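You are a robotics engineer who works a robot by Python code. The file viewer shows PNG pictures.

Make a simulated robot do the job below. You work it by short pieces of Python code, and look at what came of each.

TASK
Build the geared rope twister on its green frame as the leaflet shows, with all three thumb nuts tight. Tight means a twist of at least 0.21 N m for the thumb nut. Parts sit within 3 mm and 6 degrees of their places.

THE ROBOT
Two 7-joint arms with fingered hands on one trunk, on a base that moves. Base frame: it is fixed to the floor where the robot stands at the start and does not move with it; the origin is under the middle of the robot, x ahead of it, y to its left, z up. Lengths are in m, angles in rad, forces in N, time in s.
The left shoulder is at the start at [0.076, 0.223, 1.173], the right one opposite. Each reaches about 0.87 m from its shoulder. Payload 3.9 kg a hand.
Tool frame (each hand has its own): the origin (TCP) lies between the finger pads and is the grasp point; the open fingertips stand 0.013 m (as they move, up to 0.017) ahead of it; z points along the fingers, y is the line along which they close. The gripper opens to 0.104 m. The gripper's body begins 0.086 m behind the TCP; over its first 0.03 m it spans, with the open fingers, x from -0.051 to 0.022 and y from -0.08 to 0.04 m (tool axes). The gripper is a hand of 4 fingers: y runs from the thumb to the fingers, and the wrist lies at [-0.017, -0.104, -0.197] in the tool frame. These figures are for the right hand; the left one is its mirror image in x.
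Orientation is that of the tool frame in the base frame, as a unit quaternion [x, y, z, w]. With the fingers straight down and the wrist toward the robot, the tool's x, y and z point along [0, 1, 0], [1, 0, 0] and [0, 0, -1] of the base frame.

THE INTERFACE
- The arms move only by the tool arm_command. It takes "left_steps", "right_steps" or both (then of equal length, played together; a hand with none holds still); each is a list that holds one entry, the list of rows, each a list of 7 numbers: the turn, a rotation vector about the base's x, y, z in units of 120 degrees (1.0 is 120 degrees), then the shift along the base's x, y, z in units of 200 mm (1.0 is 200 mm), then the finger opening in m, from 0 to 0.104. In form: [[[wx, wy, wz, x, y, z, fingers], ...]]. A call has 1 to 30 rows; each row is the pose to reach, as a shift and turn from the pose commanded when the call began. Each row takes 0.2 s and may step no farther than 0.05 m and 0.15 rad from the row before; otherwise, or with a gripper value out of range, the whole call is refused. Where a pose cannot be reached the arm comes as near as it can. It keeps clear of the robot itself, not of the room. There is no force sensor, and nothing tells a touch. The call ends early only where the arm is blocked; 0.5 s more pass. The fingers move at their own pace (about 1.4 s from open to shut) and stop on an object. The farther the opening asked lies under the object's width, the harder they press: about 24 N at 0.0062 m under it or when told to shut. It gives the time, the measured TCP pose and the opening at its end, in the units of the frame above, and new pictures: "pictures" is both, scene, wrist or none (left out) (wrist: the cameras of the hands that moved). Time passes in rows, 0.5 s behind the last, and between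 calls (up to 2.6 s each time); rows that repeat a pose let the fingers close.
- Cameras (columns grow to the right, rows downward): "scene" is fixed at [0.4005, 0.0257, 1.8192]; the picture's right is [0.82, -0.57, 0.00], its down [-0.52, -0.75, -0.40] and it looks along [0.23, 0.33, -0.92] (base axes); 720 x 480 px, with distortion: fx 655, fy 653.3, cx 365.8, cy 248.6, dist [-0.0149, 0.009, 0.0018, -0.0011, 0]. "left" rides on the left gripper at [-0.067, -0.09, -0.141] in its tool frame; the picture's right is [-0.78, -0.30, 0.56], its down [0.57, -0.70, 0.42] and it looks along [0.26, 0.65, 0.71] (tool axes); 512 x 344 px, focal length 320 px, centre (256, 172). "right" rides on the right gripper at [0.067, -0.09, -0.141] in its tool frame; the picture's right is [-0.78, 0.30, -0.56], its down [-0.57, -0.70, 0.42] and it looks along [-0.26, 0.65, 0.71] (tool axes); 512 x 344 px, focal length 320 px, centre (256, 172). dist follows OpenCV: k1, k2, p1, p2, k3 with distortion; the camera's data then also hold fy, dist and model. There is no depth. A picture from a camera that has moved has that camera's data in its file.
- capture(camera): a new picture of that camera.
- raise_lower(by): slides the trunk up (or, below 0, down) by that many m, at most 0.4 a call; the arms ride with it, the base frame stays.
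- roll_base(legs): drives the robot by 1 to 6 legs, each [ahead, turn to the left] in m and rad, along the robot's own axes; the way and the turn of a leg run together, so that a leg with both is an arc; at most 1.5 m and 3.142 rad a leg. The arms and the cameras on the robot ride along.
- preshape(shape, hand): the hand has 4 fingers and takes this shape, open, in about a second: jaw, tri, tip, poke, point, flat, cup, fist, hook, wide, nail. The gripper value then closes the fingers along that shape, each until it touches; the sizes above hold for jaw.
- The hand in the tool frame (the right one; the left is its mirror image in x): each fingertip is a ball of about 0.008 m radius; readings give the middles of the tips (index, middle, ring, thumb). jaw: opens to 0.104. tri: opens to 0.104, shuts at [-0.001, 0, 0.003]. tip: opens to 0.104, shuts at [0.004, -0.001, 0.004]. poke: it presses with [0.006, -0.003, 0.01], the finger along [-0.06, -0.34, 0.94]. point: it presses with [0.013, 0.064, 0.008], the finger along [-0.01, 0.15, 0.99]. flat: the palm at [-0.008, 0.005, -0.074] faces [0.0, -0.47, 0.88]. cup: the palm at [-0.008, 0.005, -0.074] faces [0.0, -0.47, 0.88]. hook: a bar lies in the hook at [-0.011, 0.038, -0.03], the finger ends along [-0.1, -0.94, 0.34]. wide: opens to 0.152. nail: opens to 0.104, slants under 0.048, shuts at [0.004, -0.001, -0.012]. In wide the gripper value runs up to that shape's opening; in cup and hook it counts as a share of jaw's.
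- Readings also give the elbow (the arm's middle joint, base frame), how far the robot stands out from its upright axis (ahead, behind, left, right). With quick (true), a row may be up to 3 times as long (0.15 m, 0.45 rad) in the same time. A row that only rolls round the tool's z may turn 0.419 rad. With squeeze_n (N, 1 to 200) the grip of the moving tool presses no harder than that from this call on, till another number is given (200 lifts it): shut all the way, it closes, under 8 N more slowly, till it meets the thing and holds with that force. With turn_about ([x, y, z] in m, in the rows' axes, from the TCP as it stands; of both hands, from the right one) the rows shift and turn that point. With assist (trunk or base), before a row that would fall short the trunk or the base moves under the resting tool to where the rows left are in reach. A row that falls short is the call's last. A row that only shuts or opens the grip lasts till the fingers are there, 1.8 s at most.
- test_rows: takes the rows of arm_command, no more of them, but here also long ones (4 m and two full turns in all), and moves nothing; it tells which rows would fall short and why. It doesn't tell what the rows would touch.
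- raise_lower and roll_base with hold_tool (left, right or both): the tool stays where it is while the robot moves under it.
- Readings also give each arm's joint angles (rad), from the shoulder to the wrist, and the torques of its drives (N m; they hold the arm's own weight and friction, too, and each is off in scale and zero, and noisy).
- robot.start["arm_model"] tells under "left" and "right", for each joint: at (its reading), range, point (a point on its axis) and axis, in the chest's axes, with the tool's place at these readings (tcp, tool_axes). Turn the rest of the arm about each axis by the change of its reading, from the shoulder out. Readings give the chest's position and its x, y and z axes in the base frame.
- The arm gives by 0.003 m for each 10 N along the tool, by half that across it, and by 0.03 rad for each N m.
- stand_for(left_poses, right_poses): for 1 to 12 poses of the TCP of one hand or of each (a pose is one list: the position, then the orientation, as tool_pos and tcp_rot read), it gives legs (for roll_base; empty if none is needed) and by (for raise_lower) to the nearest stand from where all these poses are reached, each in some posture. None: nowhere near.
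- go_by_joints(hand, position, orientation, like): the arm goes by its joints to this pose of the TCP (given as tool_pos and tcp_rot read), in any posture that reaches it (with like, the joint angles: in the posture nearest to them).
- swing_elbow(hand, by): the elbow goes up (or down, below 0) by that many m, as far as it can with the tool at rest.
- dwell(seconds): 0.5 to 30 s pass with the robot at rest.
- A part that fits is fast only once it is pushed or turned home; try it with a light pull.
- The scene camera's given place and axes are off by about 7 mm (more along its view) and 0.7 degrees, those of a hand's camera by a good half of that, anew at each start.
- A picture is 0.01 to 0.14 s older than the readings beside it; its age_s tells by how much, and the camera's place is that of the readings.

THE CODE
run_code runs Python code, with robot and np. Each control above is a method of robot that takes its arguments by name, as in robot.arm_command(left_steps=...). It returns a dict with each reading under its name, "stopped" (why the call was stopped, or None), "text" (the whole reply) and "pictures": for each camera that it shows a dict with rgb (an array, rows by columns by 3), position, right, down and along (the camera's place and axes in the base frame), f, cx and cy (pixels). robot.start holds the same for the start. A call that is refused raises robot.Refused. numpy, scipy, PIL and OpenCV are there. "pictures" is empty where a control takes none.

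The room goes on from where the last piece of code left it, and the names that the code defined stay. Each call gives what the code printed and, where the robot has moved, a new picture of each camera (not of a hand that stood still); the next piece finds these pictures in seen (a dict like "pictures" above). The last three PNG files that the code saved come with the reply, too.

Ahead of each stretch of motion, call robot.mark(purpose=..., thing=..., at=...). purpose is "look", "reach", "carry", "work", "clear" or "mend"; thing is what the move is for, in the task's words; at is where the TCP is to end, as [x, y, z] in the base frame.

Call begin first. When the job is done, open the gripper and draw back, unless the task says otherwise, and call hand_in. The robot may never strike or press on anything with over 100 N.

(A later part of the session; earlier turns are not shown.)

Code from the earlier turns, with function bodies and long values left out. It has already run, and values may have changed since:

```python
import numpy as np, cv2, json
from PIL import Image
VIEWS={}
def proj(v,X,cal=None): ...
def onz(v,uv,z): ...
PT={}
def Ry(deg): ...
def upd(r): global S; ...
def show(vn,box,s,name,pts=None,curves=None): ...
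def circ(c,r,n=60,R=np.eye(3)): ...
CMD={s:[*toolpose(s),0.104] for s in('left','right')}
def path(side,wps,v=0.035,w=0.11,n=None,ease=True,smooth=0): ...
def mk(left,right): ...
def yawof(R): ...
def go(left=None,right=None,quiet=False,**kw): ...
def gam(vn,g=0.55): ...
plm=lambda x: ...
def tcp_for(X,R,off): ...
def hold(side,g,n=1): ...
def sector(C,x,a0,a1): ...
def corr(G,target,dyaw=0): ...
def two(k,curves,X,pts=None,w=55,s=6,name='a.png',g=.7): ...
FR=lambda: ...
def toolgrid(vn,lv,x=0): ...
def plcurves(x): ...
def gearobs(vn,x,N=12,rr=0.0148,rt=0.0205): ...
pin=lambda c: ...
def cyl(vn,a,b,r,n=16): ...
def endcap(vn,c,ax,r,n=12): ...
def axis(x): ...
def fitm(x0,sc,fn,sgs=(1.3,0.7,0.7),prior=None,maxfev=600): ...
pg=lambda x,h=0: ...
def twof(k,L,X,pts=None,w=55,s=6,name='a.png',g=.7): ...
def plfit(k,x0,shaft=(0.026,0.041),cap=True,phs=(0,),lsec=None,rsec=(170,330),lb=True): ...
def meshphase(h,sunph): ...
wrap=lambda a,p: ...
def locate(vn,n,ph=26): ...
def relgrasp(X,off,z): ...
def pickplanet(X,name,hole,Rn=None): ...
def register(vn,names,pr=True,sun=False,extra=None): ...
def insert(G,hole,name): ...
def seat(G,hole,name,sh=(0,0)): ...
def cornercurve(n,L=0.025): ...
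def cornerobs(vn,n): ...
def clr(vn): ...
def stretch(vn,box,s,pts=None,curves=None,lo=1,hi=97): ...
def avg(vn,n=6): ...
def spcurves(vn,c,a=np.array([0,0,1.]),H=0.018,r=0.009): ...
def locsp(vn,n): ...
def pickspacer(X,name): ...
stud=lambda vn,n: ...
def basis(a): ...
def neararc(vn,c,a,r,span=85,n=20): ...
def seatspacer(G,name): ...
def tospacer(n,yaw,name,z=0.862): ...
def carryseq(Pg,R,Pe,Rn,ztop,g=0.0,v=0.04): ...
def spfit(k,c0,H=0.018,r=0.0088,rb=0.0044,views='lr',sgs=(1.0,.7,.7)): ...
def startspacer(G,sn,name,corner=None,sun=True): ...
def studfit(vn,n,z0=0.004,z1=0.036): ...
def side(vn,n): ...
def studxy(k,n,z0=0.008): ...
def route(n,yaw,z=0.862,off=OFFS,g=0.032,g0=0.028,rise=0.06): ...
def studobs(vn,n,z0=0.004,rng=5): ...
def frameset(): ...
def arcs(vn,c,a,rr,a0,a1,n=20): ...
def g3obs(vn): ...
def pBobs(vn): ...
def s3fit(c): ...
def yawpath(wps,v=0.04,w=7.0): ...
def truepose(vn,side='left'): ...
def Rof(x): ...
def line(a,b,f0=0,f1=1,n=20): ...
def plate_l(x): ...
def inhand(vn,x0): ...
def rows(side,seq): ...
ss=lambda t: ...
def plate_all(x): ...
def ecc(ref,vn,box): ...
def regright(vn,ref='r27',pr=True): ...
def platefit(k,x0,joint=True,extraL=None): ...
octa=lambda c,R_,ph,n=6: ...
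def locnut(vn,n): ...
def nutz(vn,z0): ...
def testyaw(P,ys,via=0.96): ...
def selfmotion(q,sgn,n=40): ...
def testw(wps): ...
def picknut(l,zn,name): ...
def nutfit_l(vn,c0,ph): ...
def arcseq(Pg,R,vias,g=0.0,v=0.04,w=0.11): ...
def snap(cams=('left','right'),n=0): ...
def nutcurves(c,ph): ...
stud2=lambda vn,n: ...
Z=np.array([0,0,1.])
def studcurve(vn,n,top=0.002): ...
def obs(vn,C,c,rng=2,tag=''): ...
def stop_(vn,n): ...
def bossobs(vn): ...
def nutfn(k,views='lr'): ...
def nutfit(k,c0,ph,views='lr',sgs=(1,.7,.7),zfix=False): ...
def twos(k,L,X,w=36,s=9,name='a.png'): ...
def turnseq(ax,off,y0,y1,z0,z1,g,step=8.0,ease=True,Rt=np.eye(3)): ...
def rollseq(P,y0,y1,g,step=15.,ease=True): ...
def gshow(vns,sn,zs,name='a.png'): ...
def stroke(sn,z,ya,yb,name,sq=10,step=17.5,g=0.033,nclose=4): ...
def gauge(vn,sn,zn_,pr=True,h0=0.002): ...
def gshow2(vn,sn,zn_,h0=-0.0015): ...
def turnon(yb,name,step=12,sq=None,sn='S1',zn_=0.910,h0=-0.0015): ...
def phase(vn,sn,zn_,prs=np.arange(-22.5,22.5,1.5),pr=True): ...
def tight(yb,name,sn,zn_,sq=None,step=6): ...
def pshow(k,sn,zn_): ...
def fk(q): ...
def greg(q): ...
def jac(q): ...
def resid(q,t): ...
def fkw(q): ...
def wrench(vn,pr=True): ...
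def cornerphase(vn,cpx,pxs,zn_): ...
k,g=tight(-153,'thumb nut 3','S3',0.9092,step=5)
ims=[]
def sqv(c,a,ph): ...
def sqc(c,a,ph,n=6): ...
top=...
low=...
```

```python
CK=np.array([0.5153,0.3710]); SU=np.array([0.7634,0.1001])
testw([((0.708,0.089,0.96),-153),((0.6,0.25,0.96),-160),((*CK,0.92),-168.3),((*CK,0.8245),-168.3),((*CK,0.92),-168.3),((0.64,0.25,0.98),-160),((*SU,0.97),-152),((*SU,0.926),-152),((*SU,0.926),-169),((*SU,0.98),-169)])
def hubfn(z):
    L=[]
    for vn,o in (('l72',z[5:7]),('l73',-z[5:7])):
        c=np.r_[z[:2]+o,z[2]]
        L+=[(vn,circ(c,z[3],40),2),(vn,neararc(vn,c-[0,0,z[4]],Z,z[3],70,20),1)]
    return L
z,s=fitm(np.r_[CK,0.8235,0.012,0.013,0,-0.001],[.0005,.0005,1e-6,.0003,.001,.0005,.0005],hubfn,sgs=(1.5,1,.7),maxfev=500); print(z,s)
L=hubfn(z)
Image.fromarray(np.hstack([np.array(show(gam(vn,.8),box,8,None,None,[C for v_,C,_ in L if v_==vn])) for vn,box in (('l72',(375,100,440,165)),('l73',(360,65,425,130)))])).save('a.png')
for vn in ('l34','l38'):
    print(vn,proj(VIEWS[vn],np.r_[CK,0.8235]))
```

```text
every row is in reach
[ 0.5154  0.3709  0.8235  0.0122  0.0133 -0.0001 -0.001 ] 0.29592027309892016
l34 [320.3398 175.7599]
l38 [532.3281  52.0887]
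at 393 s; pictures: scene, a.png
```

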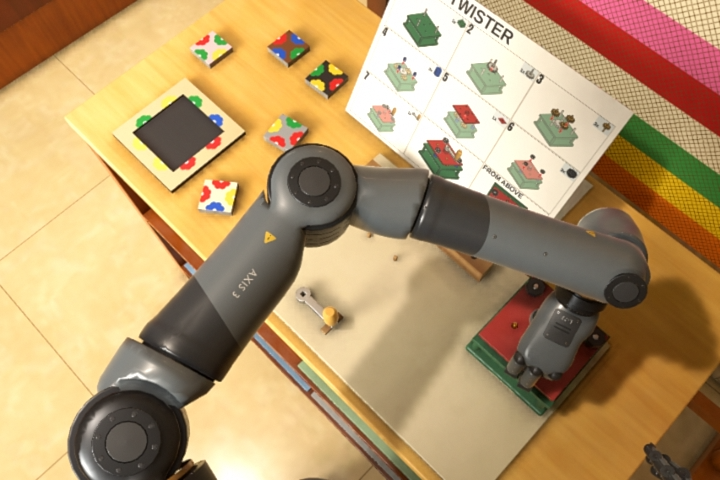

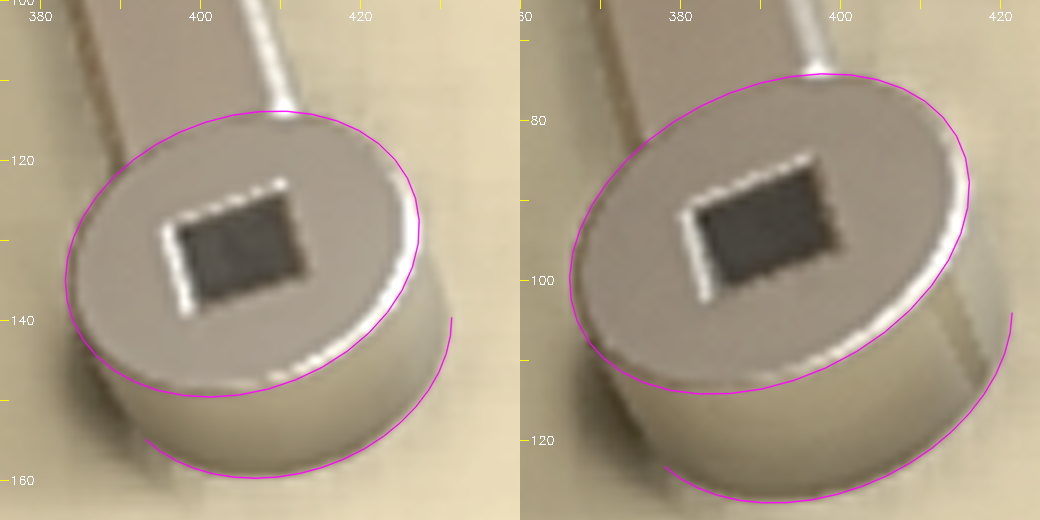

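```python
YC=-168.3; Rc_=Ry(YC); OFFC=np.array([0.001,0.0003,0])
P0_=CMD['left'][0].copy(); R0_=CMD['left'][1]; Ph=tcp_for([*CK,0.858],Rc_,OFFC); u=(Ph-P0_)*[1,1,0]; u/=np.linalg.norm(u)
seq=hold('left',0.031,2)+path('left',[(P0_+[0,0,0.03],R0_,0.031),(P0_+u*0.025+[0,0,0.05],R0_,0.038),(P0_+u*0.15+[0,0,0.05],Ry(-160),0.038),(Ph-u*0.035+[0,0,0.075],Rc_,0.038),(Ph+[0,0,0.04],Rc_,0.038),(Ph,Rc_,0.038)],v=0.038,smooth=1)
for p,R_,g in seq: print(np.round(p,3),round(yawof(R_),1),g)
t=robot.test_rows(**mk(seq,None))['text'].split('\n')[0]; print(len(seq),t); assert 'every row' in t
robot.mark(purpose='reach',thing='crank',at=[*Ph[:2],0.8247])
go(seq,squeeze_n=20); k=snap(n=2); l,r='l%d'%k,'r%d'%k
fn=lambda z:[(l,circ(np.r_[z[:2],0.8235],0.0122,40),2),(l,sqc(np.r_[z[:2],0.8235],0.004,z[2]),1)]
zc,s=fitm(np.r_[CK,11.5],[.001,.001,2],fn,sgs=(2,1,.7)); print(zc,s)
Image.fromarray(np.hstack([np.array(show(gam(l,.6),(230,180,350,300),6,None,None,[C for _,C,_ in fn(zc)])),np.array(show(gam(r,.7),(0,105,200,249),5,None))])).save('a.png')
```

```text
[0.708 0.089 0.912] -153.0 0.031
[0.708 0.089 0.912] -153.0 0.031
[0.706 0.092 0.93 ] -153.0 0.031
[0.697 0.106 0.95 ] -153.0 0.038
[0.68 0.13 0.96] -154.3 0.038
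[0.661 0.158 0.962] -156.3 0.038
[0.641 0.187 0.962] -158.3 0.038
[0.621 0.216 0.96 ] -160.2 0.038
[0.602 0.245 0.955] -162.0 0.038
[0.583 0.273 0.948] -163.8 0.038
[0.563 0.302 0.942] -165.7 0.038
[0.545 0.329 0.933] -167.5 0.038
[0.528 0.353 0.917] -168.3 0.038
[0.518 0.368 0.893] -168.3 0.038
[0.515 0.372 0.872] -168.3 0.038
[0.515 0.372 0.858] -168.3 0.038
16 every row is in reach
left P [0.5167 0.3711 0.8584] err mm [ 1.3 -0.9  0.4] rot err deg [0.   0.   0.07] yaw -168.2 gap 0.0358
  q [1.229, 1.705, -1.592, 2.138, 2.051, -1.55, -2.379] tq [10.27, 7.36, 10.06, -0.35, -0.29, -0.65, -0.06]
  tips [[-0.009, 0.0269, 0.0042], [0.0109, 0.0269, 0.0045], [0.0304, -0.0077, -0.0545], [0.0006, -0.0262, 0.0027]]
views 103
[ 0.5147  0.3706 11.5283] 0.41631219613162723
at 397 s; pictures: scene, left, a.png
```

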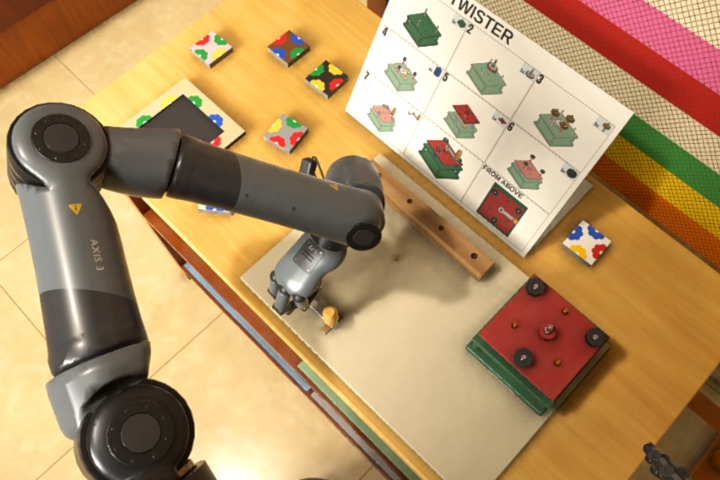

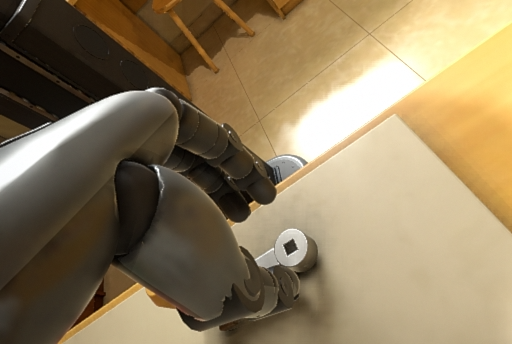

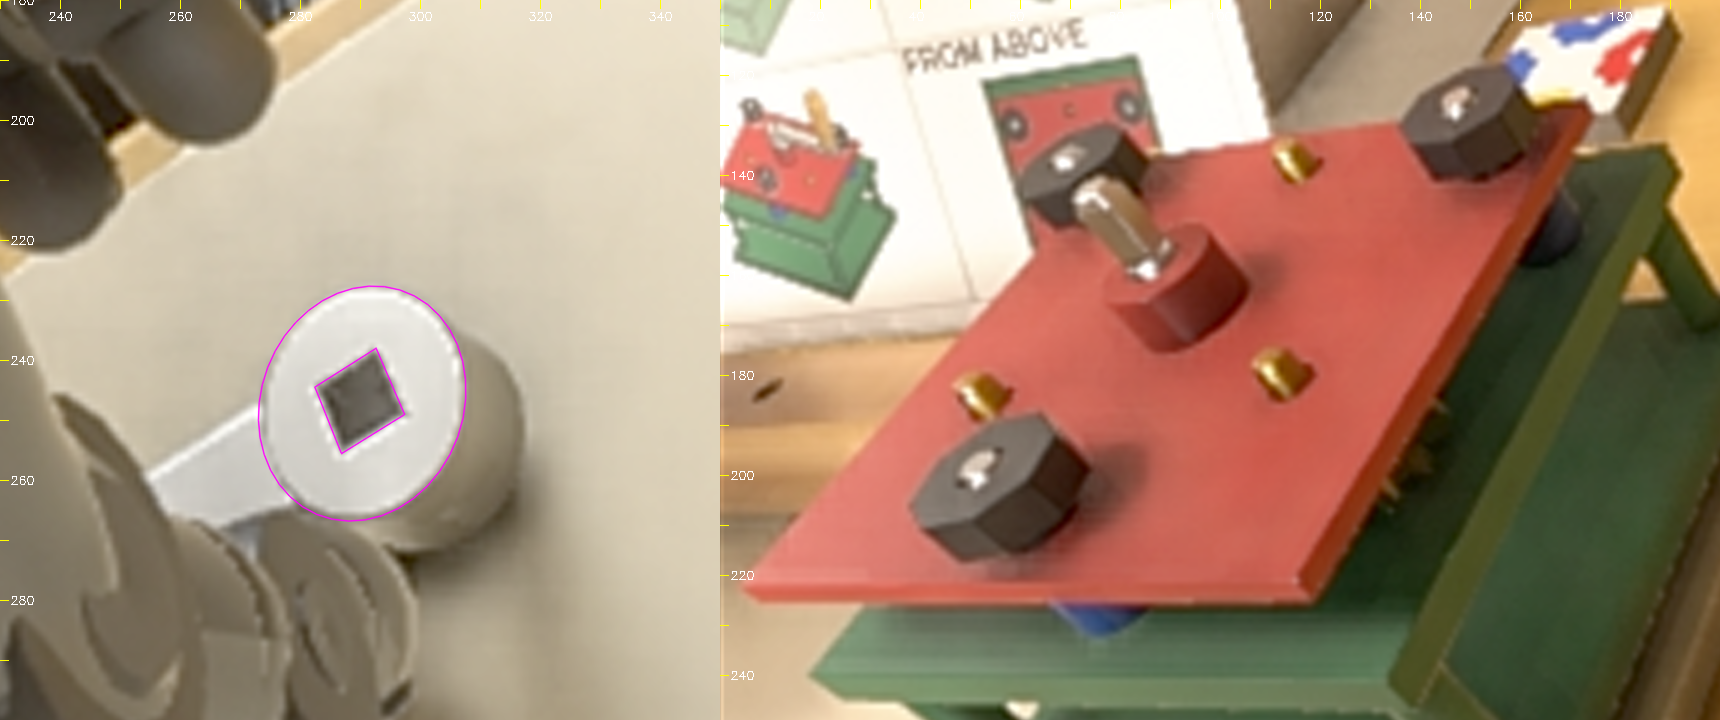

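```python
Pm,Rm=truepose(l); Pg=CMD['left'][0]+(np.r_[zc[:2],0.8235]-(Pm+Rm@OFFC)); Pg[2]=0.8245; R=CMD['left'][1]; print(Pg)
robot.mark(purpose='reach',thing='crank',at=Pg.tolist())
go(path('left',[(Pg,R,0.036)],n=5)+[(Pg,R,0.036)]+[(Pg,R,0.0)]*4,squeeze_n=20); k=snap(('left',),n=2); l='l%d'%k; wrench(l)
fn=lambda z:[(l,circ(np.r_[z[:2],0.8235],0.0122,40),1),(l,sqc(np.r_[z[:2],0.8235],0.004,z[2]),2)]
Pm,Rm=truepose(l); zc2,s=fitm(np.r_[(Pm+Rm@OFFC)[:2],11.5],[.001,.001,2],fn,sgs=(2,1,.7)); print(zc2,s,Rm.T@(np.r_[zc2[:2],0.8235]-Pm))
Image.fromarray(np.array(show(gam(l,.6),(220,185,310,275),8,None,None,[C for _,C,_ in fn(zc2)]))).save('a.png')
```

```text
[0.5127 0.3719 0.8245]
left P [0.5135 0.3713 0.8261] err mm [ 0.8 -0.6  1.6] rot err deg [0.   0.   0.07] yaw -168.2 gap 0.0127
  q [1.244, 1.651, -1.696, 2.107, 2.009, -1.466, -2.393] tq [9.82, 5.4, 8.93, 0.04, -0.07, -0.37, -0.08]
  tips [[-0.0076, 0.0125, 0.0039], [0.0109, 0.0132, 0.0037], [0.0297, -0.0054, -0.0633], [-0.0003, -0.0179, 0.0022]]
views 104
l104 hand exerts F [-1.2  1.8 -8.9] Mz about TCP 0.019 +- 0.083
[ 0.5148  0.3691 15.5703] 0.3100937054151843 [0.0023 0.0003 0.0028]
at 401 s; pictures: scene, left, a.png
```

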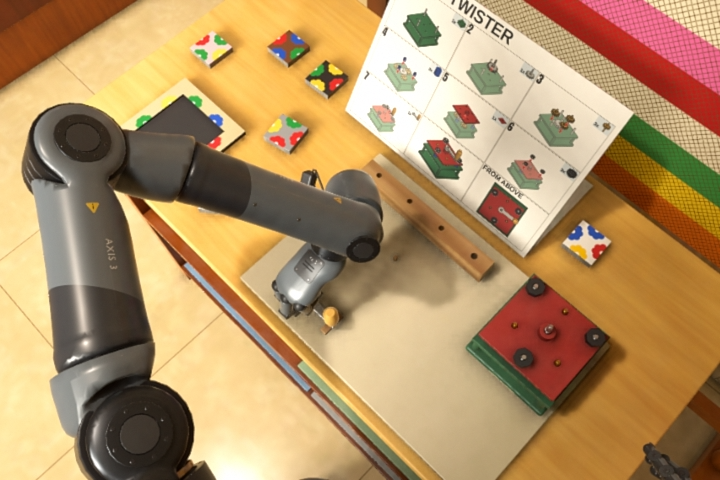

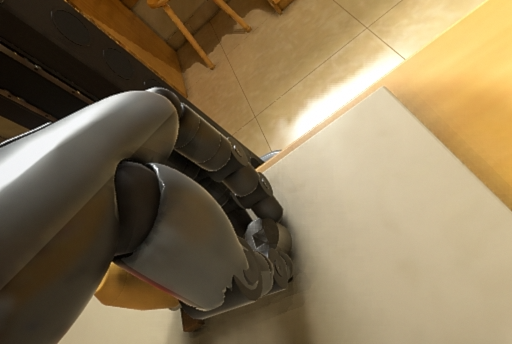

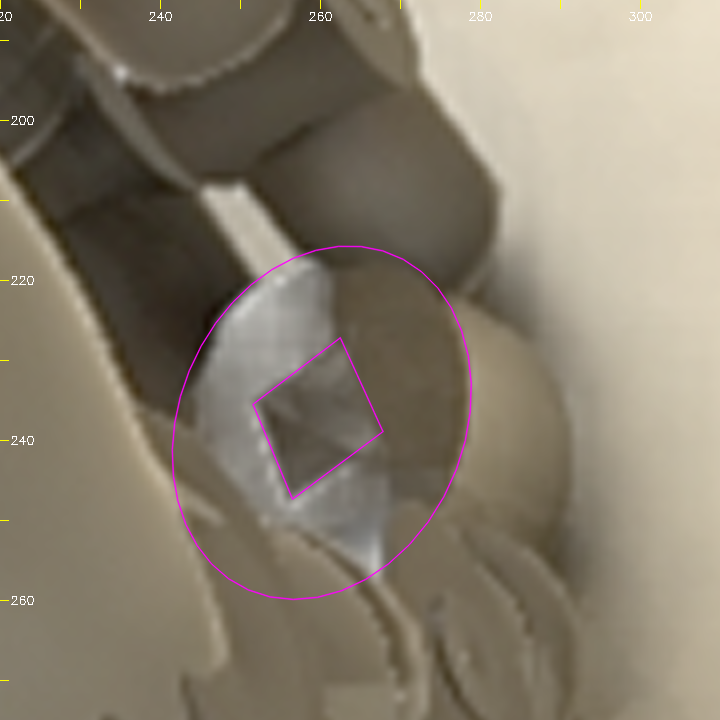

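```python
robot.mark(purpose='carry',thing='crank',at=[*SU,0.9265])
go([(Pg+[0,0,h],R,0.0) for h in (0.003,0.007,0.012,0.016)]); k=snap(('left','scene'),n=2); l='l%d'%k; wrench(l)
Image.fromarray(np.hstack([np.array(show(gam(vn,.6),(220,185,310,275),8,None)) for vn in ('l104',l)])).save('a.png')
A=VIEWS['l104']['rgb'].astype(np.uint8); B=VIEWS[l]['rgb'].astype(np.uint8)
Image.fromarray(np.hstack([np.array(show(gam(vn,.6),(80,240,230,344),5,None)) for vn in ('l104',l)])).save('b.png')
```

```text
left P [0.5135 0.3717 0.8407] err mm [ 0.8 -0.2  0.2] rot err deg [0.   0.   0.07] yaw -168.2 gap 0.0123
  q [1.262, 1.681, -1.677, 2.129, 2.028, -1.497, -2.388] tq [10.97, 6.32, 9.88, -0.47, -0.19, -0.83, -0.07]
  tips [[-0.0076, 0.0125, 0.0039], [0.0109, 0.0132, 0.0037], [0.0297, -0.0054, -0.0633], [-0.0008, -0.0175, 0.0025]]
views 105
l105 hand exerts F [-1.1  3.  -4.6] Mz about TCP -0.045 +- 0.083
at 402 s; pictures: scene, left, a.png, b.png
```

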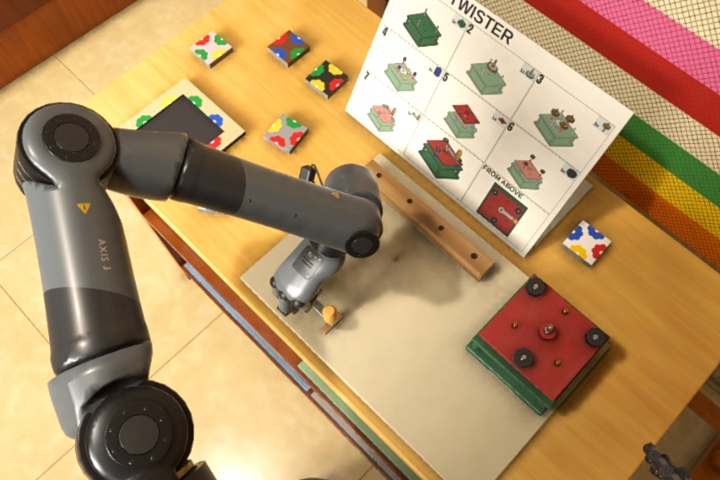

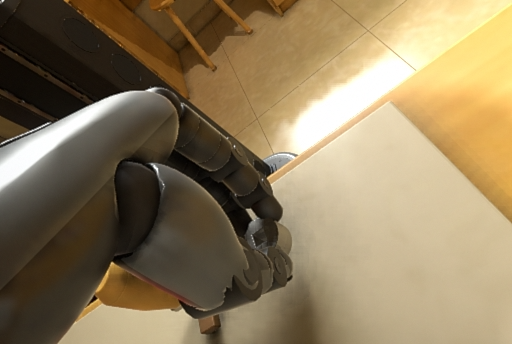

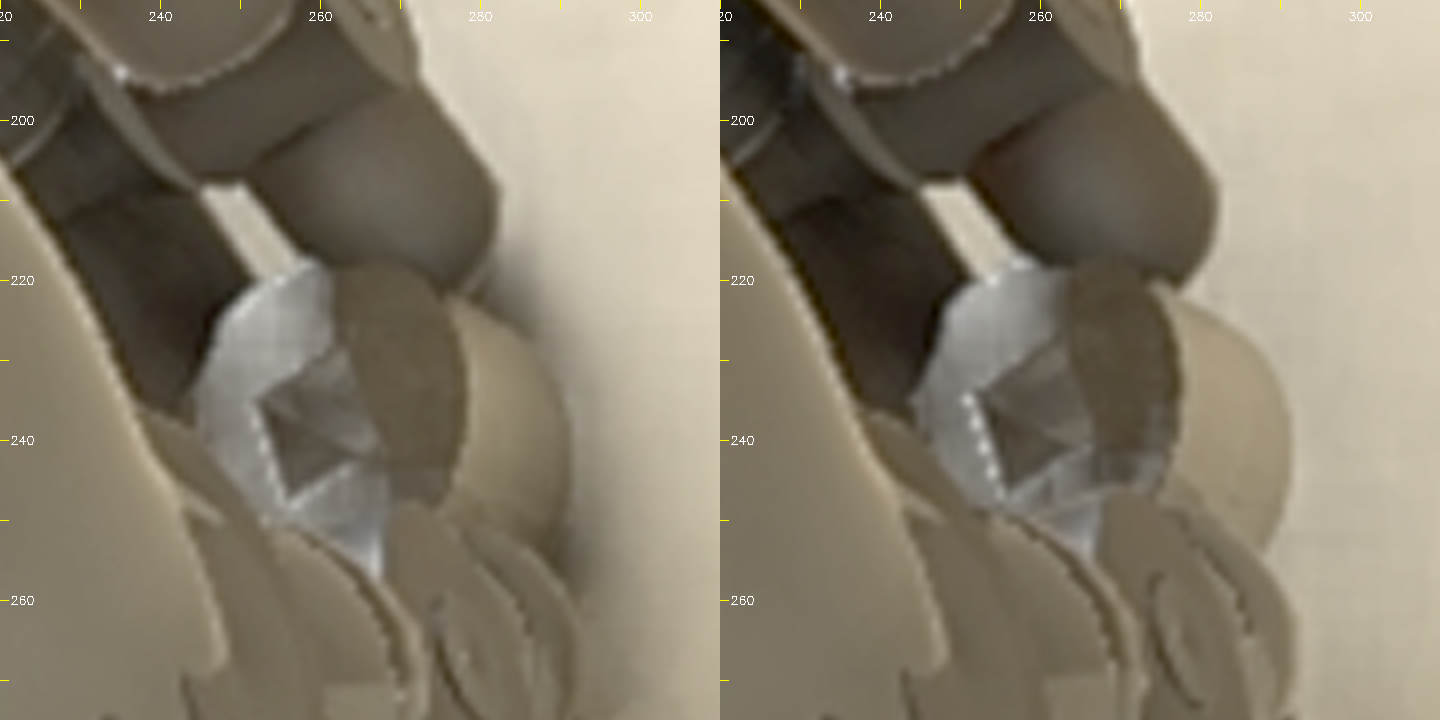

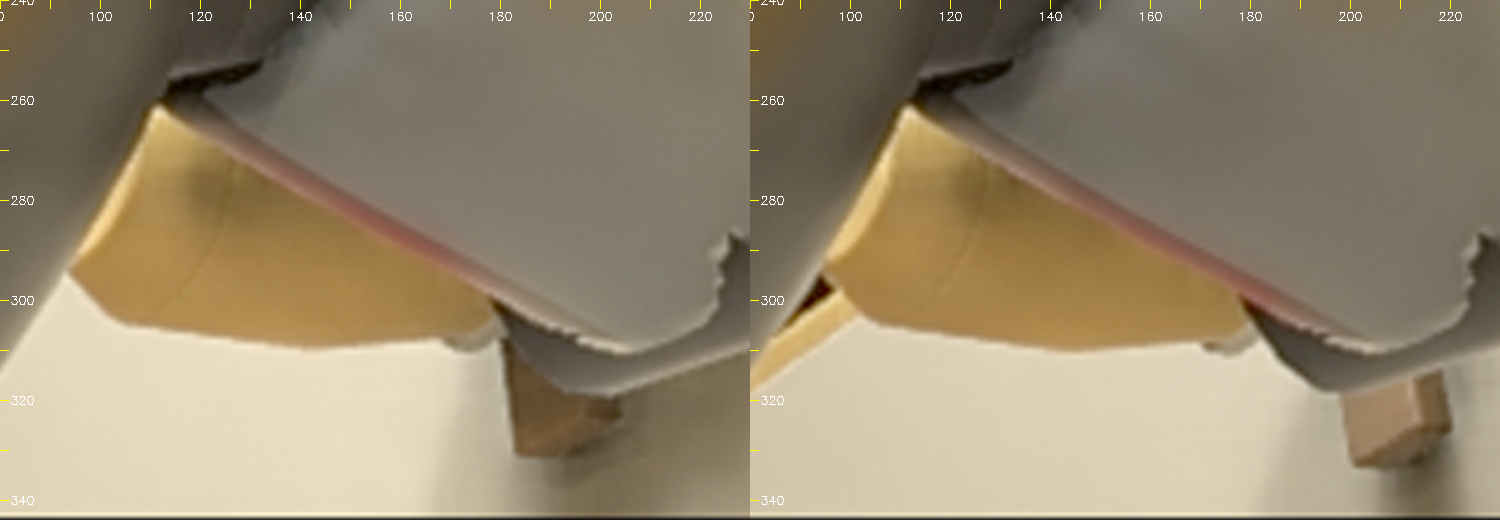

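```python
offc=np.array([0.002,0.0003,0.0028]); YS=-152.5
Pe=tcp_for([*SU,0.9455],Ry(YS),offc); print(Pe)
P0_=CMD['left'][0].copy(); u=(Pe-P0_)*[1,1,0]; u/=np.linalg.norm(u)
seq=path('left',[(P0_+[0,0,0.02],R,0.0),(P0_+u*0.04+[0,0,0.065],Ry(-167),0.0),(P0_+u*0.15+[0,0,0.125],Ry(-162),0.0),(Pe-u*0.04+[0,0,0.03],Ry(YS-1),0.0),(Pe+[0,0,0.014],Ry(YS),0.0),(Pe+[0,0,0.003],Ry(YS),0.0)],v=0.028,smooth=2)+[(Pe,Ry(YS),0.0)]
for p,R_,g in seq: print(np.round(p,3),round(yawof(R_),1),g)
t=robot.test_rows(**mk(seq,None))['text'].split('\n')[0]; print(len(seq),t); assert 'every row' in t
robot.mark(purpose='carry',thing='crank',at=[*Pe[:2],0.928])
go(seq); k=snap(n=3); l,r='l%d'%k,'r%d'%k; regright(r); wrench(l)
ims=[]
for vn in (l,r):
    u_=np.maximum(proj(VIEWS[vn],np.r_[SU,0.935]).astype(int),45)
    cs=[circ(np.r_[SU,0.9455],0.012),sqc(np.r_[SU,0.9455],0.004,28),circ(np.r_[SU,0.9325],0.012),circ(np.r_[SU,0.911],0.0115),sqc(np.r_[SU,0.912],0.0035,28)]
    ims.append(np.array(show(gam(vn,.6),(u_[0]-45,u_[1]-45,u_[0]+45,u_[1]+45),8,None,None,cs)))
Image.fromarray(np.hstack(ims)).save('a.png')
Image.fromarray(np.array(show(gam(r,.7),(0,40,220,260),4,None))).save('b.png')
```

```text
[0.7627 0.102  0.9483]
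[0.516 0.368 0.856] -168.3 0.0
[0.523 0.361 0.874] -167.9 0.0
[0.534 0.349 0.893] -167.3 0.0
[0.548 0.334 0.909] -166.5 0.0
[0.563 0.318 0.924] -165.5 0.0
[0.579 0.301 0.937] -164.4 0.0
[0.595 0.284 0.949] -163.3 0.0
[0.611 0.266 0.959] -162.3 0.0
[0.628 0.247 0.965] -161.1 0.0
[0.646 0.228 0.969] -159.8 0.0
[0.664 0.209 0.971] -158.5 0.0
[0.682 0.189 0.973] -157.3 0.0
[0.7   0.17  0.975] -156.0 0.0
[0.718 0.15  0.976] -154.7 0.0
[0.735 0.132 0.974] -153.5 0.0
[0.75  0.116 0.968] -152.9 0.0
[0.759 0.106 0.96 ] -152.5 0.0
[0.763 0.102 0.951] -152.5 0.0
[0.763 0.102 0.948] -152.5 0.0
19 every row is in reach
left P [0.764  0.1011 0.9489] err mm [ 1.3 -0.9  0.6] rot err deg [ 0.14 -0.22 -0.17] yaw -152.7 gap 0.0123
  q [1.546, 0.658, -1.419, 1.052, 2.306, -1.742, -1.944] tq [21.59, 7.08, 10.14, -1.0, -0.09, -0.3, -0.02]
  tips [[-0.0076, 0.0125, 0.0039], [0.0109, 0.0132, 0.0037], [0.0297, -0.0054, -0.0633], [-0.0008, -0.0175, 0.0025]]
views 106
g4 [ 0.1  -0.43] 0.88; g3 [-0.04 -0.36] 0.94; g2 [ 0.01 -0.34] 0.83; [-0.1 -0.1 -0.6  0.2  1.7 -1. ]
l106 hand exerts F [-0.9  1.9 -1.2] Mz about TCP -0.001 +- 0.083
at 406 s; pictures: scene, left, a.png, b.png
```

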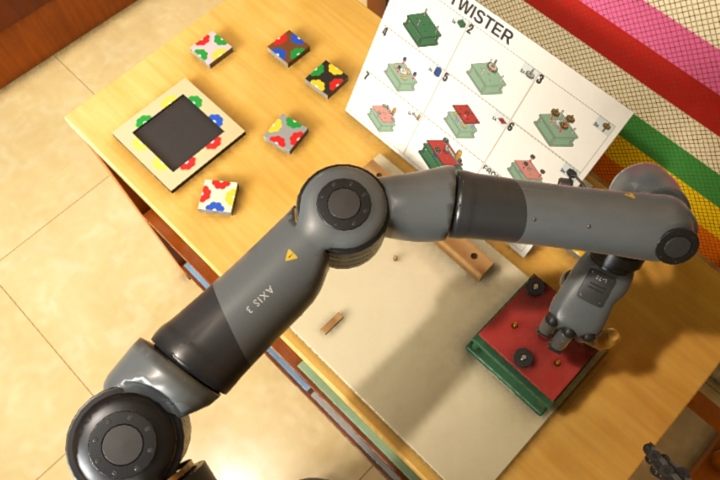

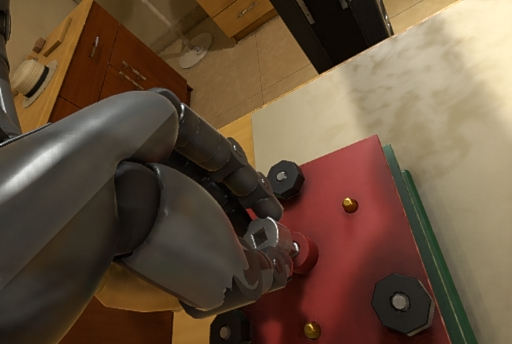

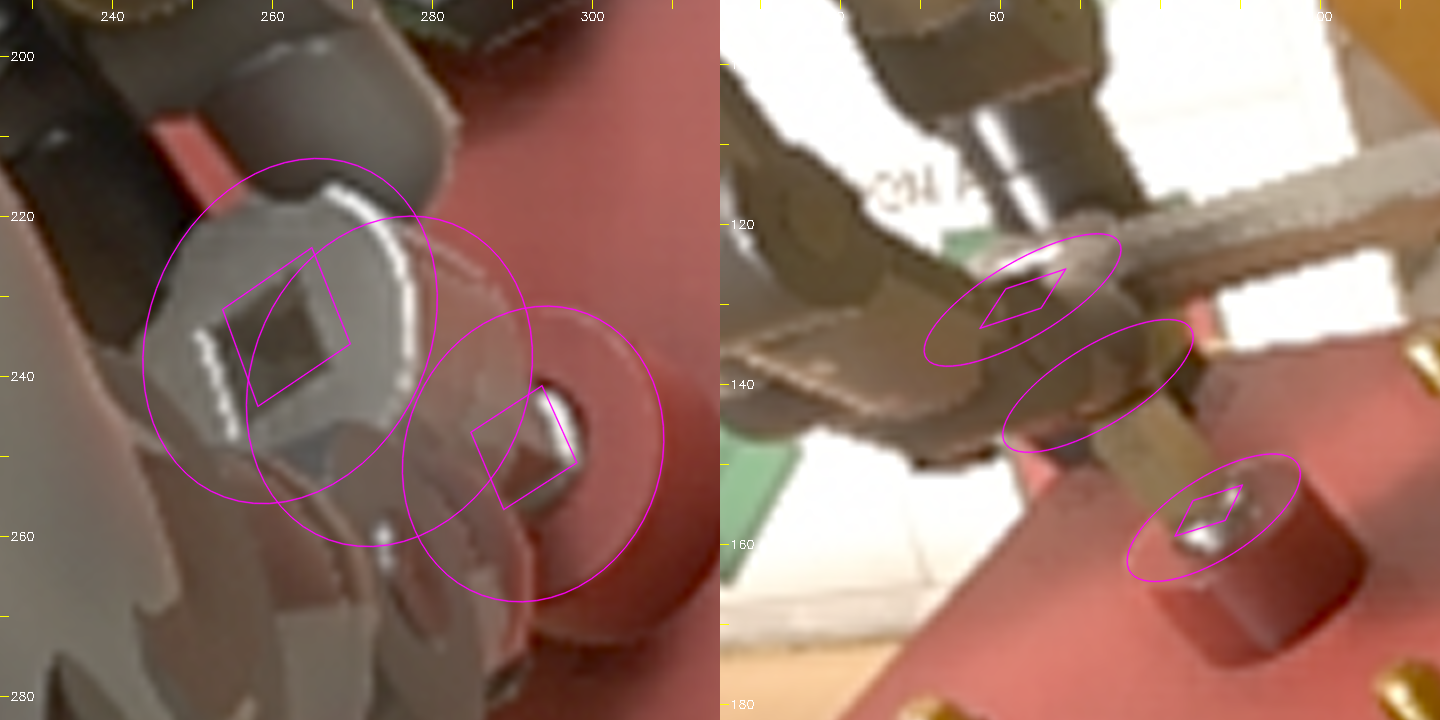

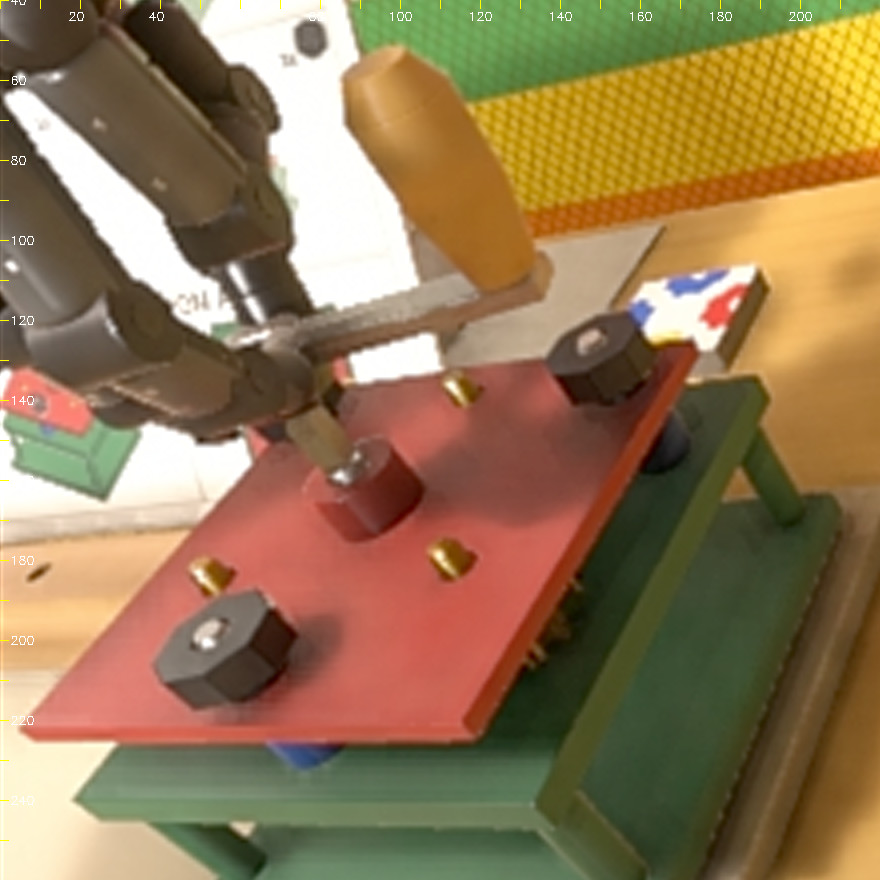

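```python
v=VIEWS[l]; v['d']=np.zeros(6)
cb=np.r_[SU,0.911]
ex=[obs(l,circ(np.r_[PT[n][:2],0.909],0.0045,24),np.r_[PT[n][:2],0.909],3,n) for n in ('S1','S3')]+[obs(l,arcs(l,cb,Z,0.0115,-70,70,20),cb,2,'boss')]
register(l,[],extra=ex)
fn=lambda z:[(l,sqc(np.r_[z[:2],0.9465],z[3],z[2]),2)]
c0=onz(v,np.array([259.8,237.0]),0.9465); zz,s=fitm(np.r_[c0[:2],28,0.004],[.0005,.0005,2,.0002],fn,sgs=(1,.7)); print(zz,s)
u=proj(v,np.r_[zz[:2],0.9465])
ims=[]
for h in (0.9455,0.947,0.9485):
    c=onz(v,u,h); print(h,np.round((c[:2]-SU)*1000,1))
    d=np.array([np.cos(np.radians(zz[2]-90)),np.sin(np.radians(zz[2]-90)),0]); n_=np.array([-d[1],d[0],0])
    cs=[circ(c,0.012),neararc(r,c-[0,0,.013],Z,0.012,90,20)]+[line(c+d*0.011+n_*s_*0.006-[0,0,.002],c+d*0.06+n_*s_*0.006-[0,0,.002],0,1,5) for s_ in (-1,1)]
    ims.append(np.array(show(gam(r,.5),(45,105,105,165),9,None,None,cs)))
ims.append(np.array(show(gam(r,.5),(45,105,105,165),9,None)))
Image.fromarray(np.vstack([np.hstack(ims[:2]),np.hstack(ims[2:])])).save('a.png')
Image.fromarray(np.array(show(gam(l,.6),(235,205,315,275),11,None,None,[sqc(np.r_[zz[:2],0.9465],zz[3],zz[2]),circ(np.r_[zz[:2],0.9465],0.012),neararc(l,np.r_[zz[:2],0.9335],Z,0.012,80,20),circ(cb,0.0115),sqc(np.r_[SU,0.912],0.0035,28)]))).save('b.png')
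```

```text
l106 S1 [-1.3 -1.7] 0.32; l106 S3 [-2.7 -0.4] 0.33; l106 boss [-0.4 -0. ] 0.3; l106 d [-0.1  1.2  1.1  0.2  0.2 -0.5] res [[0.0, 0.5], [2.0, -0.0], [-0.4, -0.6]]
[ 0.7656  0.1002 28.1966  0.0038] 0.4032231273376996
0.9455 [ 1.9 -0.6]
0.947 [2.4 0.4]
0.9485 [2.9 1.5]
at 406 s; pictures: a.png, b.png
```

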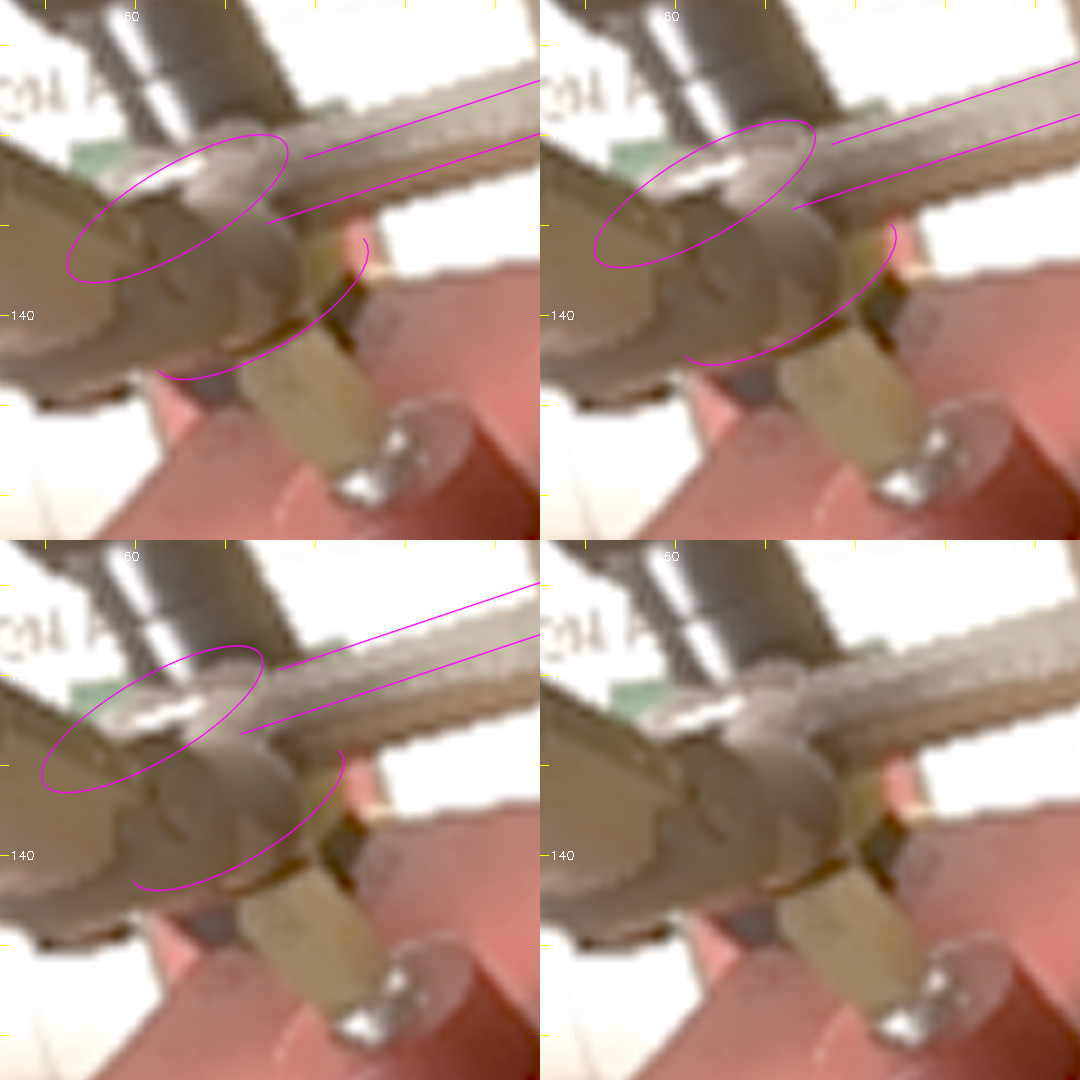

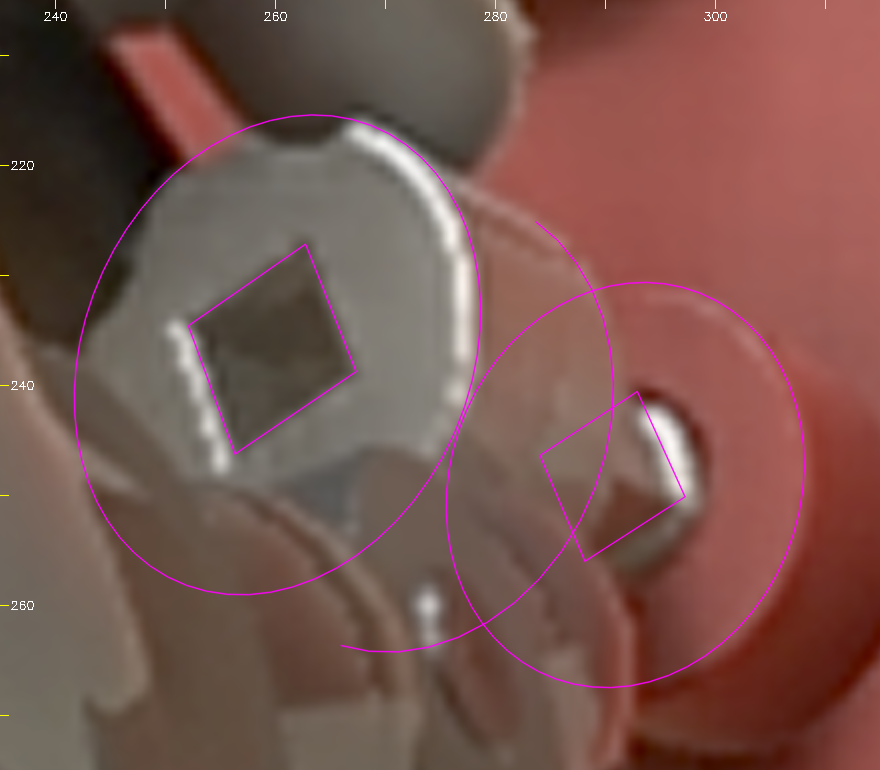

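```python
P1=Pe+[-0.0026,-0.0008,0]
robot.mark(purpose='carry',thing='crank',at=[*P1[:2],0.926])
go([(np.r_[P1[:2],z],Ry(YS),0.0) for z in (0.9468,0.9448,0.9425,0.940,0.938,0.9365)]); k=snap(n=3); l,r='l%d'%k,'r%d'%k; regright(r); wrench(l)
Image.fromarray(np.hstack([np.array(show(gam(l,.6),(235,205,315,285),9,None)),np.array(show(gam(r,.55),(40,100,120,180),9,None))])).save('a.png')
```

```text
left P [0.7604 0.1009 0.9374] err mm [ 0.3 -0.3  0.9] rot err deg [ 0.14 -0.22 -0.17] yaw -152.7 gap 0.0123
  q [1.527, 0.663, -1.421, 1.075, 2.293, -1.719, -1.944] tq [21.96, 7.36, 10.18, -0.7, -0.14, -0.57, -0.03]
  tips [[-0.0076, 0.0125, 0.0039], [0.0109, 0.0132, 0.0037], [0.0297, -0.0054, -0.0633], [-0.0008, -0.0175, 0.0025]]
views 107
g4 [-0.21 -0.37] 0.87; g3 [-0.28 -0.29] 0.94; g2 [-0.13 -0.21] 0.83; [ 0.1 -0.1 -1.   0.1  1.8 -0.8]
l107 hand exerts F [-1.5  2.5 -0.1] Mz about TCP -0.078 +- 0.082
at 408 s; pictures: scene, left, a.png
```

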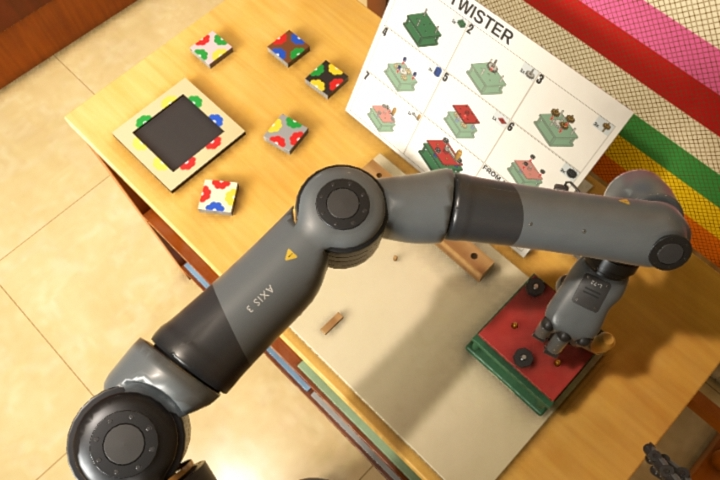

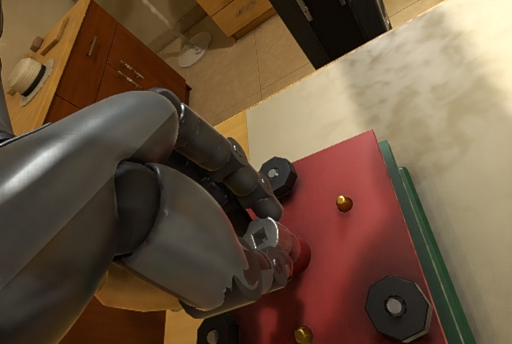

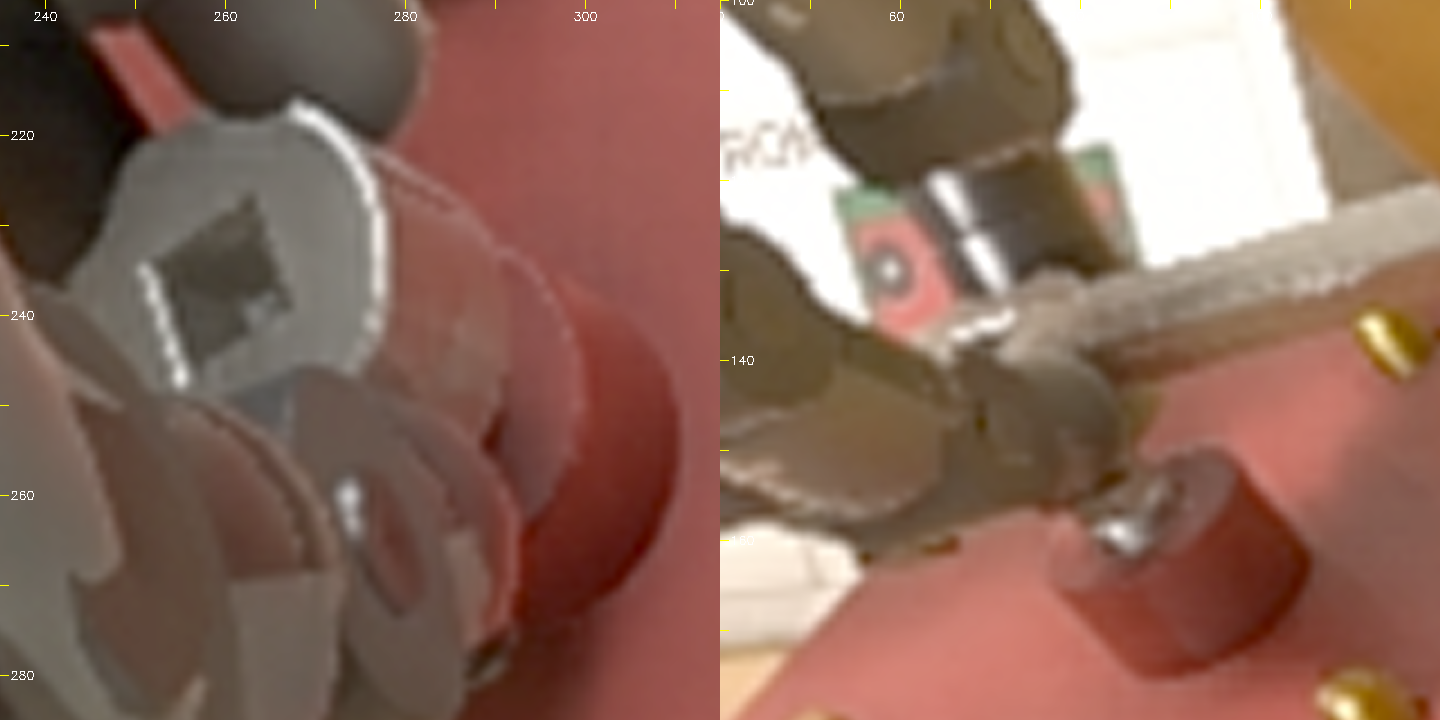

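```python
robot.mark(purpose='work',thing='crank',at=[*P1[:2],0.926])
go([(np.r_[P1[:2]+[0.0002,0.0002],z],Ry(YS),0.0) for z in (0.9345,0.932,0.9295,0.927,0.925,0.9235)]); k=snap(n=3); l,r='l%d'%k,'r%d'%k; regright(r); wrench(l)
Image.fromarray(np.hstack([np.array(show(gam(l,.6),(235,205,315,285),9,None)),np.array(show(gam(r,.55),(40,110,120,190),9,None))])).save('a.png')
```

```text
left P [0.7594 0.1015 0.927 ] err mm [-0.9  0.1  3.5] rot err deg [-0.02 -0.26 -0.43] yaw -152.9 gap 0.0124
  q [1.52, 0.648, -1.442, 1.058, 2.295, -1.703, -1.963] tq [18.22, 5.75, 8.52, -0.57, -0.17, 0.06, -0.05]
  tips [[-0.0076, 0.0125, 0.0039], [0.0109, 0.0132, 0.0037], [0.0297, -0.0054, -0.0633], [-0.0008, -0.0175, 0.0025]]
views 108
g4 [ 0.64 -0.66] 0.89; g3 [ 0.33 -0.64] 0.94; g2 [ 0.34 -0.3 ] 0.82; [-0.9 -1.1 -0.4  0.   0.6 -0.9]
l108 hand exerts F [-1.1  1.3 -7.6] Mz about TCP 0.051 +- 0.082
at 409 s; pictures: scene, left, a.png
```

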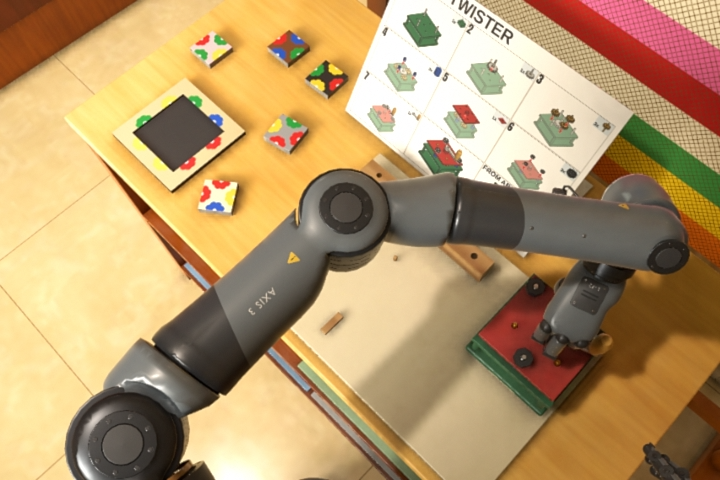

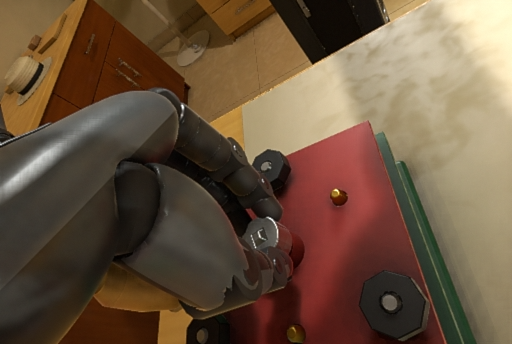

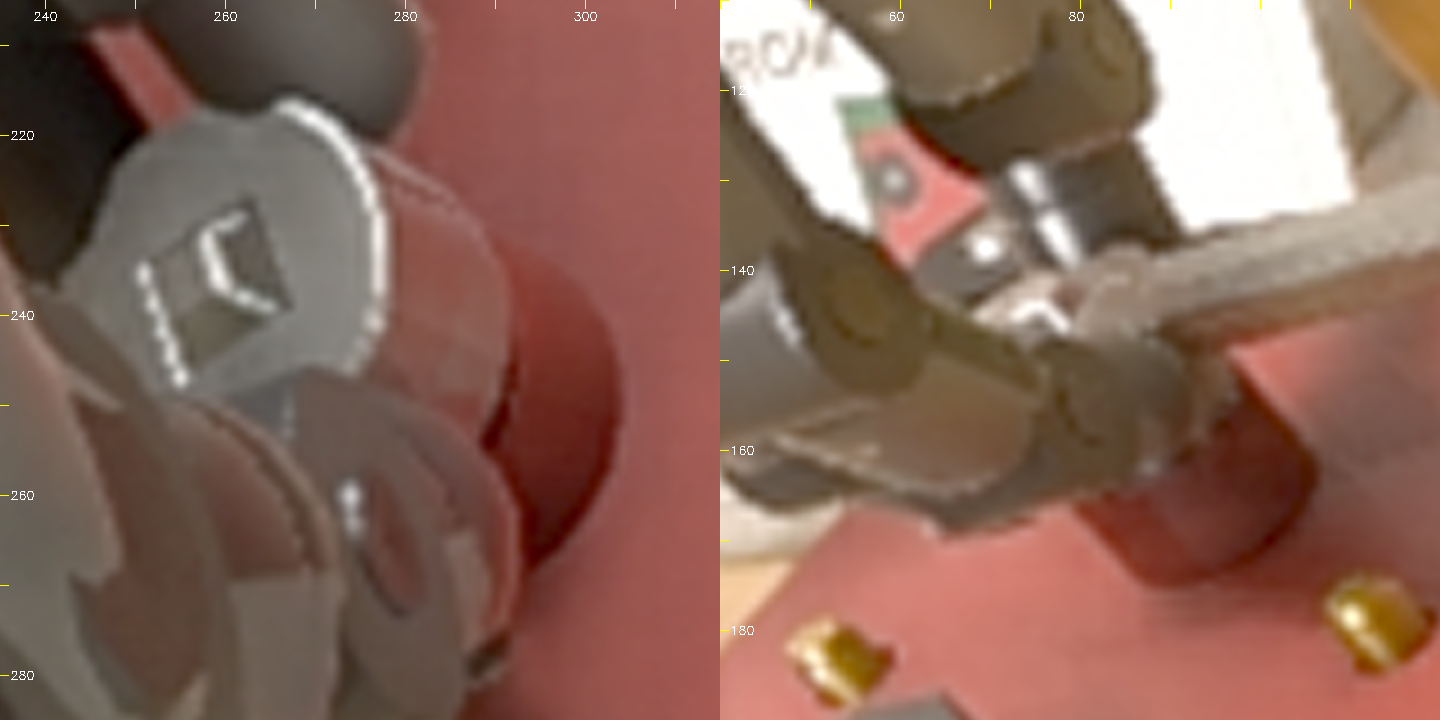

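```python
Pp=CMD['left'][0].copy()
robot.mark(purpose='work',thing='crank',at=[*Pp[:2],0.9265])
go([(np.r_[Pp[:2],z],Ry(YS),0.0) for z in (0.9222,0.921)],squeeze_n=24); k=snap(n=3); l,r='l%d'%k,'r%d'%k; regright(r); wrench(l)
Image.fromarray(np.vstack([np.hstack([np.array(show(gam('l%d'%j,.6),(235,205,315,275),8,None)),np.array(show(gam('r%d'%j,.55),(55,115,135,185),8,None))]) for j in (108,k)])).save('a.png')
```

```text
left P [0.7594 0.1017 0.9265] err mm [-0.9  0.3  5.5] rot err deg [-0.08 -0.35 -0.27] yaw -152.8 gap 0.0124
  q [1.518, 0.648, -1.44, 1.058, 2.293, -1.702, -1.965] tq [16.39, 4.3, 7.08, -0.8, -0.44, 0.24, -0.15]
  tips [[-0.0081, 0.0122, 0.0034], [0.0113, 0.0112, 0.0034], [0.0297, -0.0054, -0.0633], [-0.0008, -0.0175, 0.0025]]
views 109
g4 [ 0.79 -0.79] 0.89; g3 [ 0.4  -0.83] 0.95; g2 [ 0.44 -0.32] 0.82; [-0.5 -1.1 -0.5  0.1  0.6 -0.9]
l109 hand exerts F [ -0.4   1.2 -12.2] Mz about TCP 0.001 +- 0.082
at 410 s; pictures: scene, a.png
```

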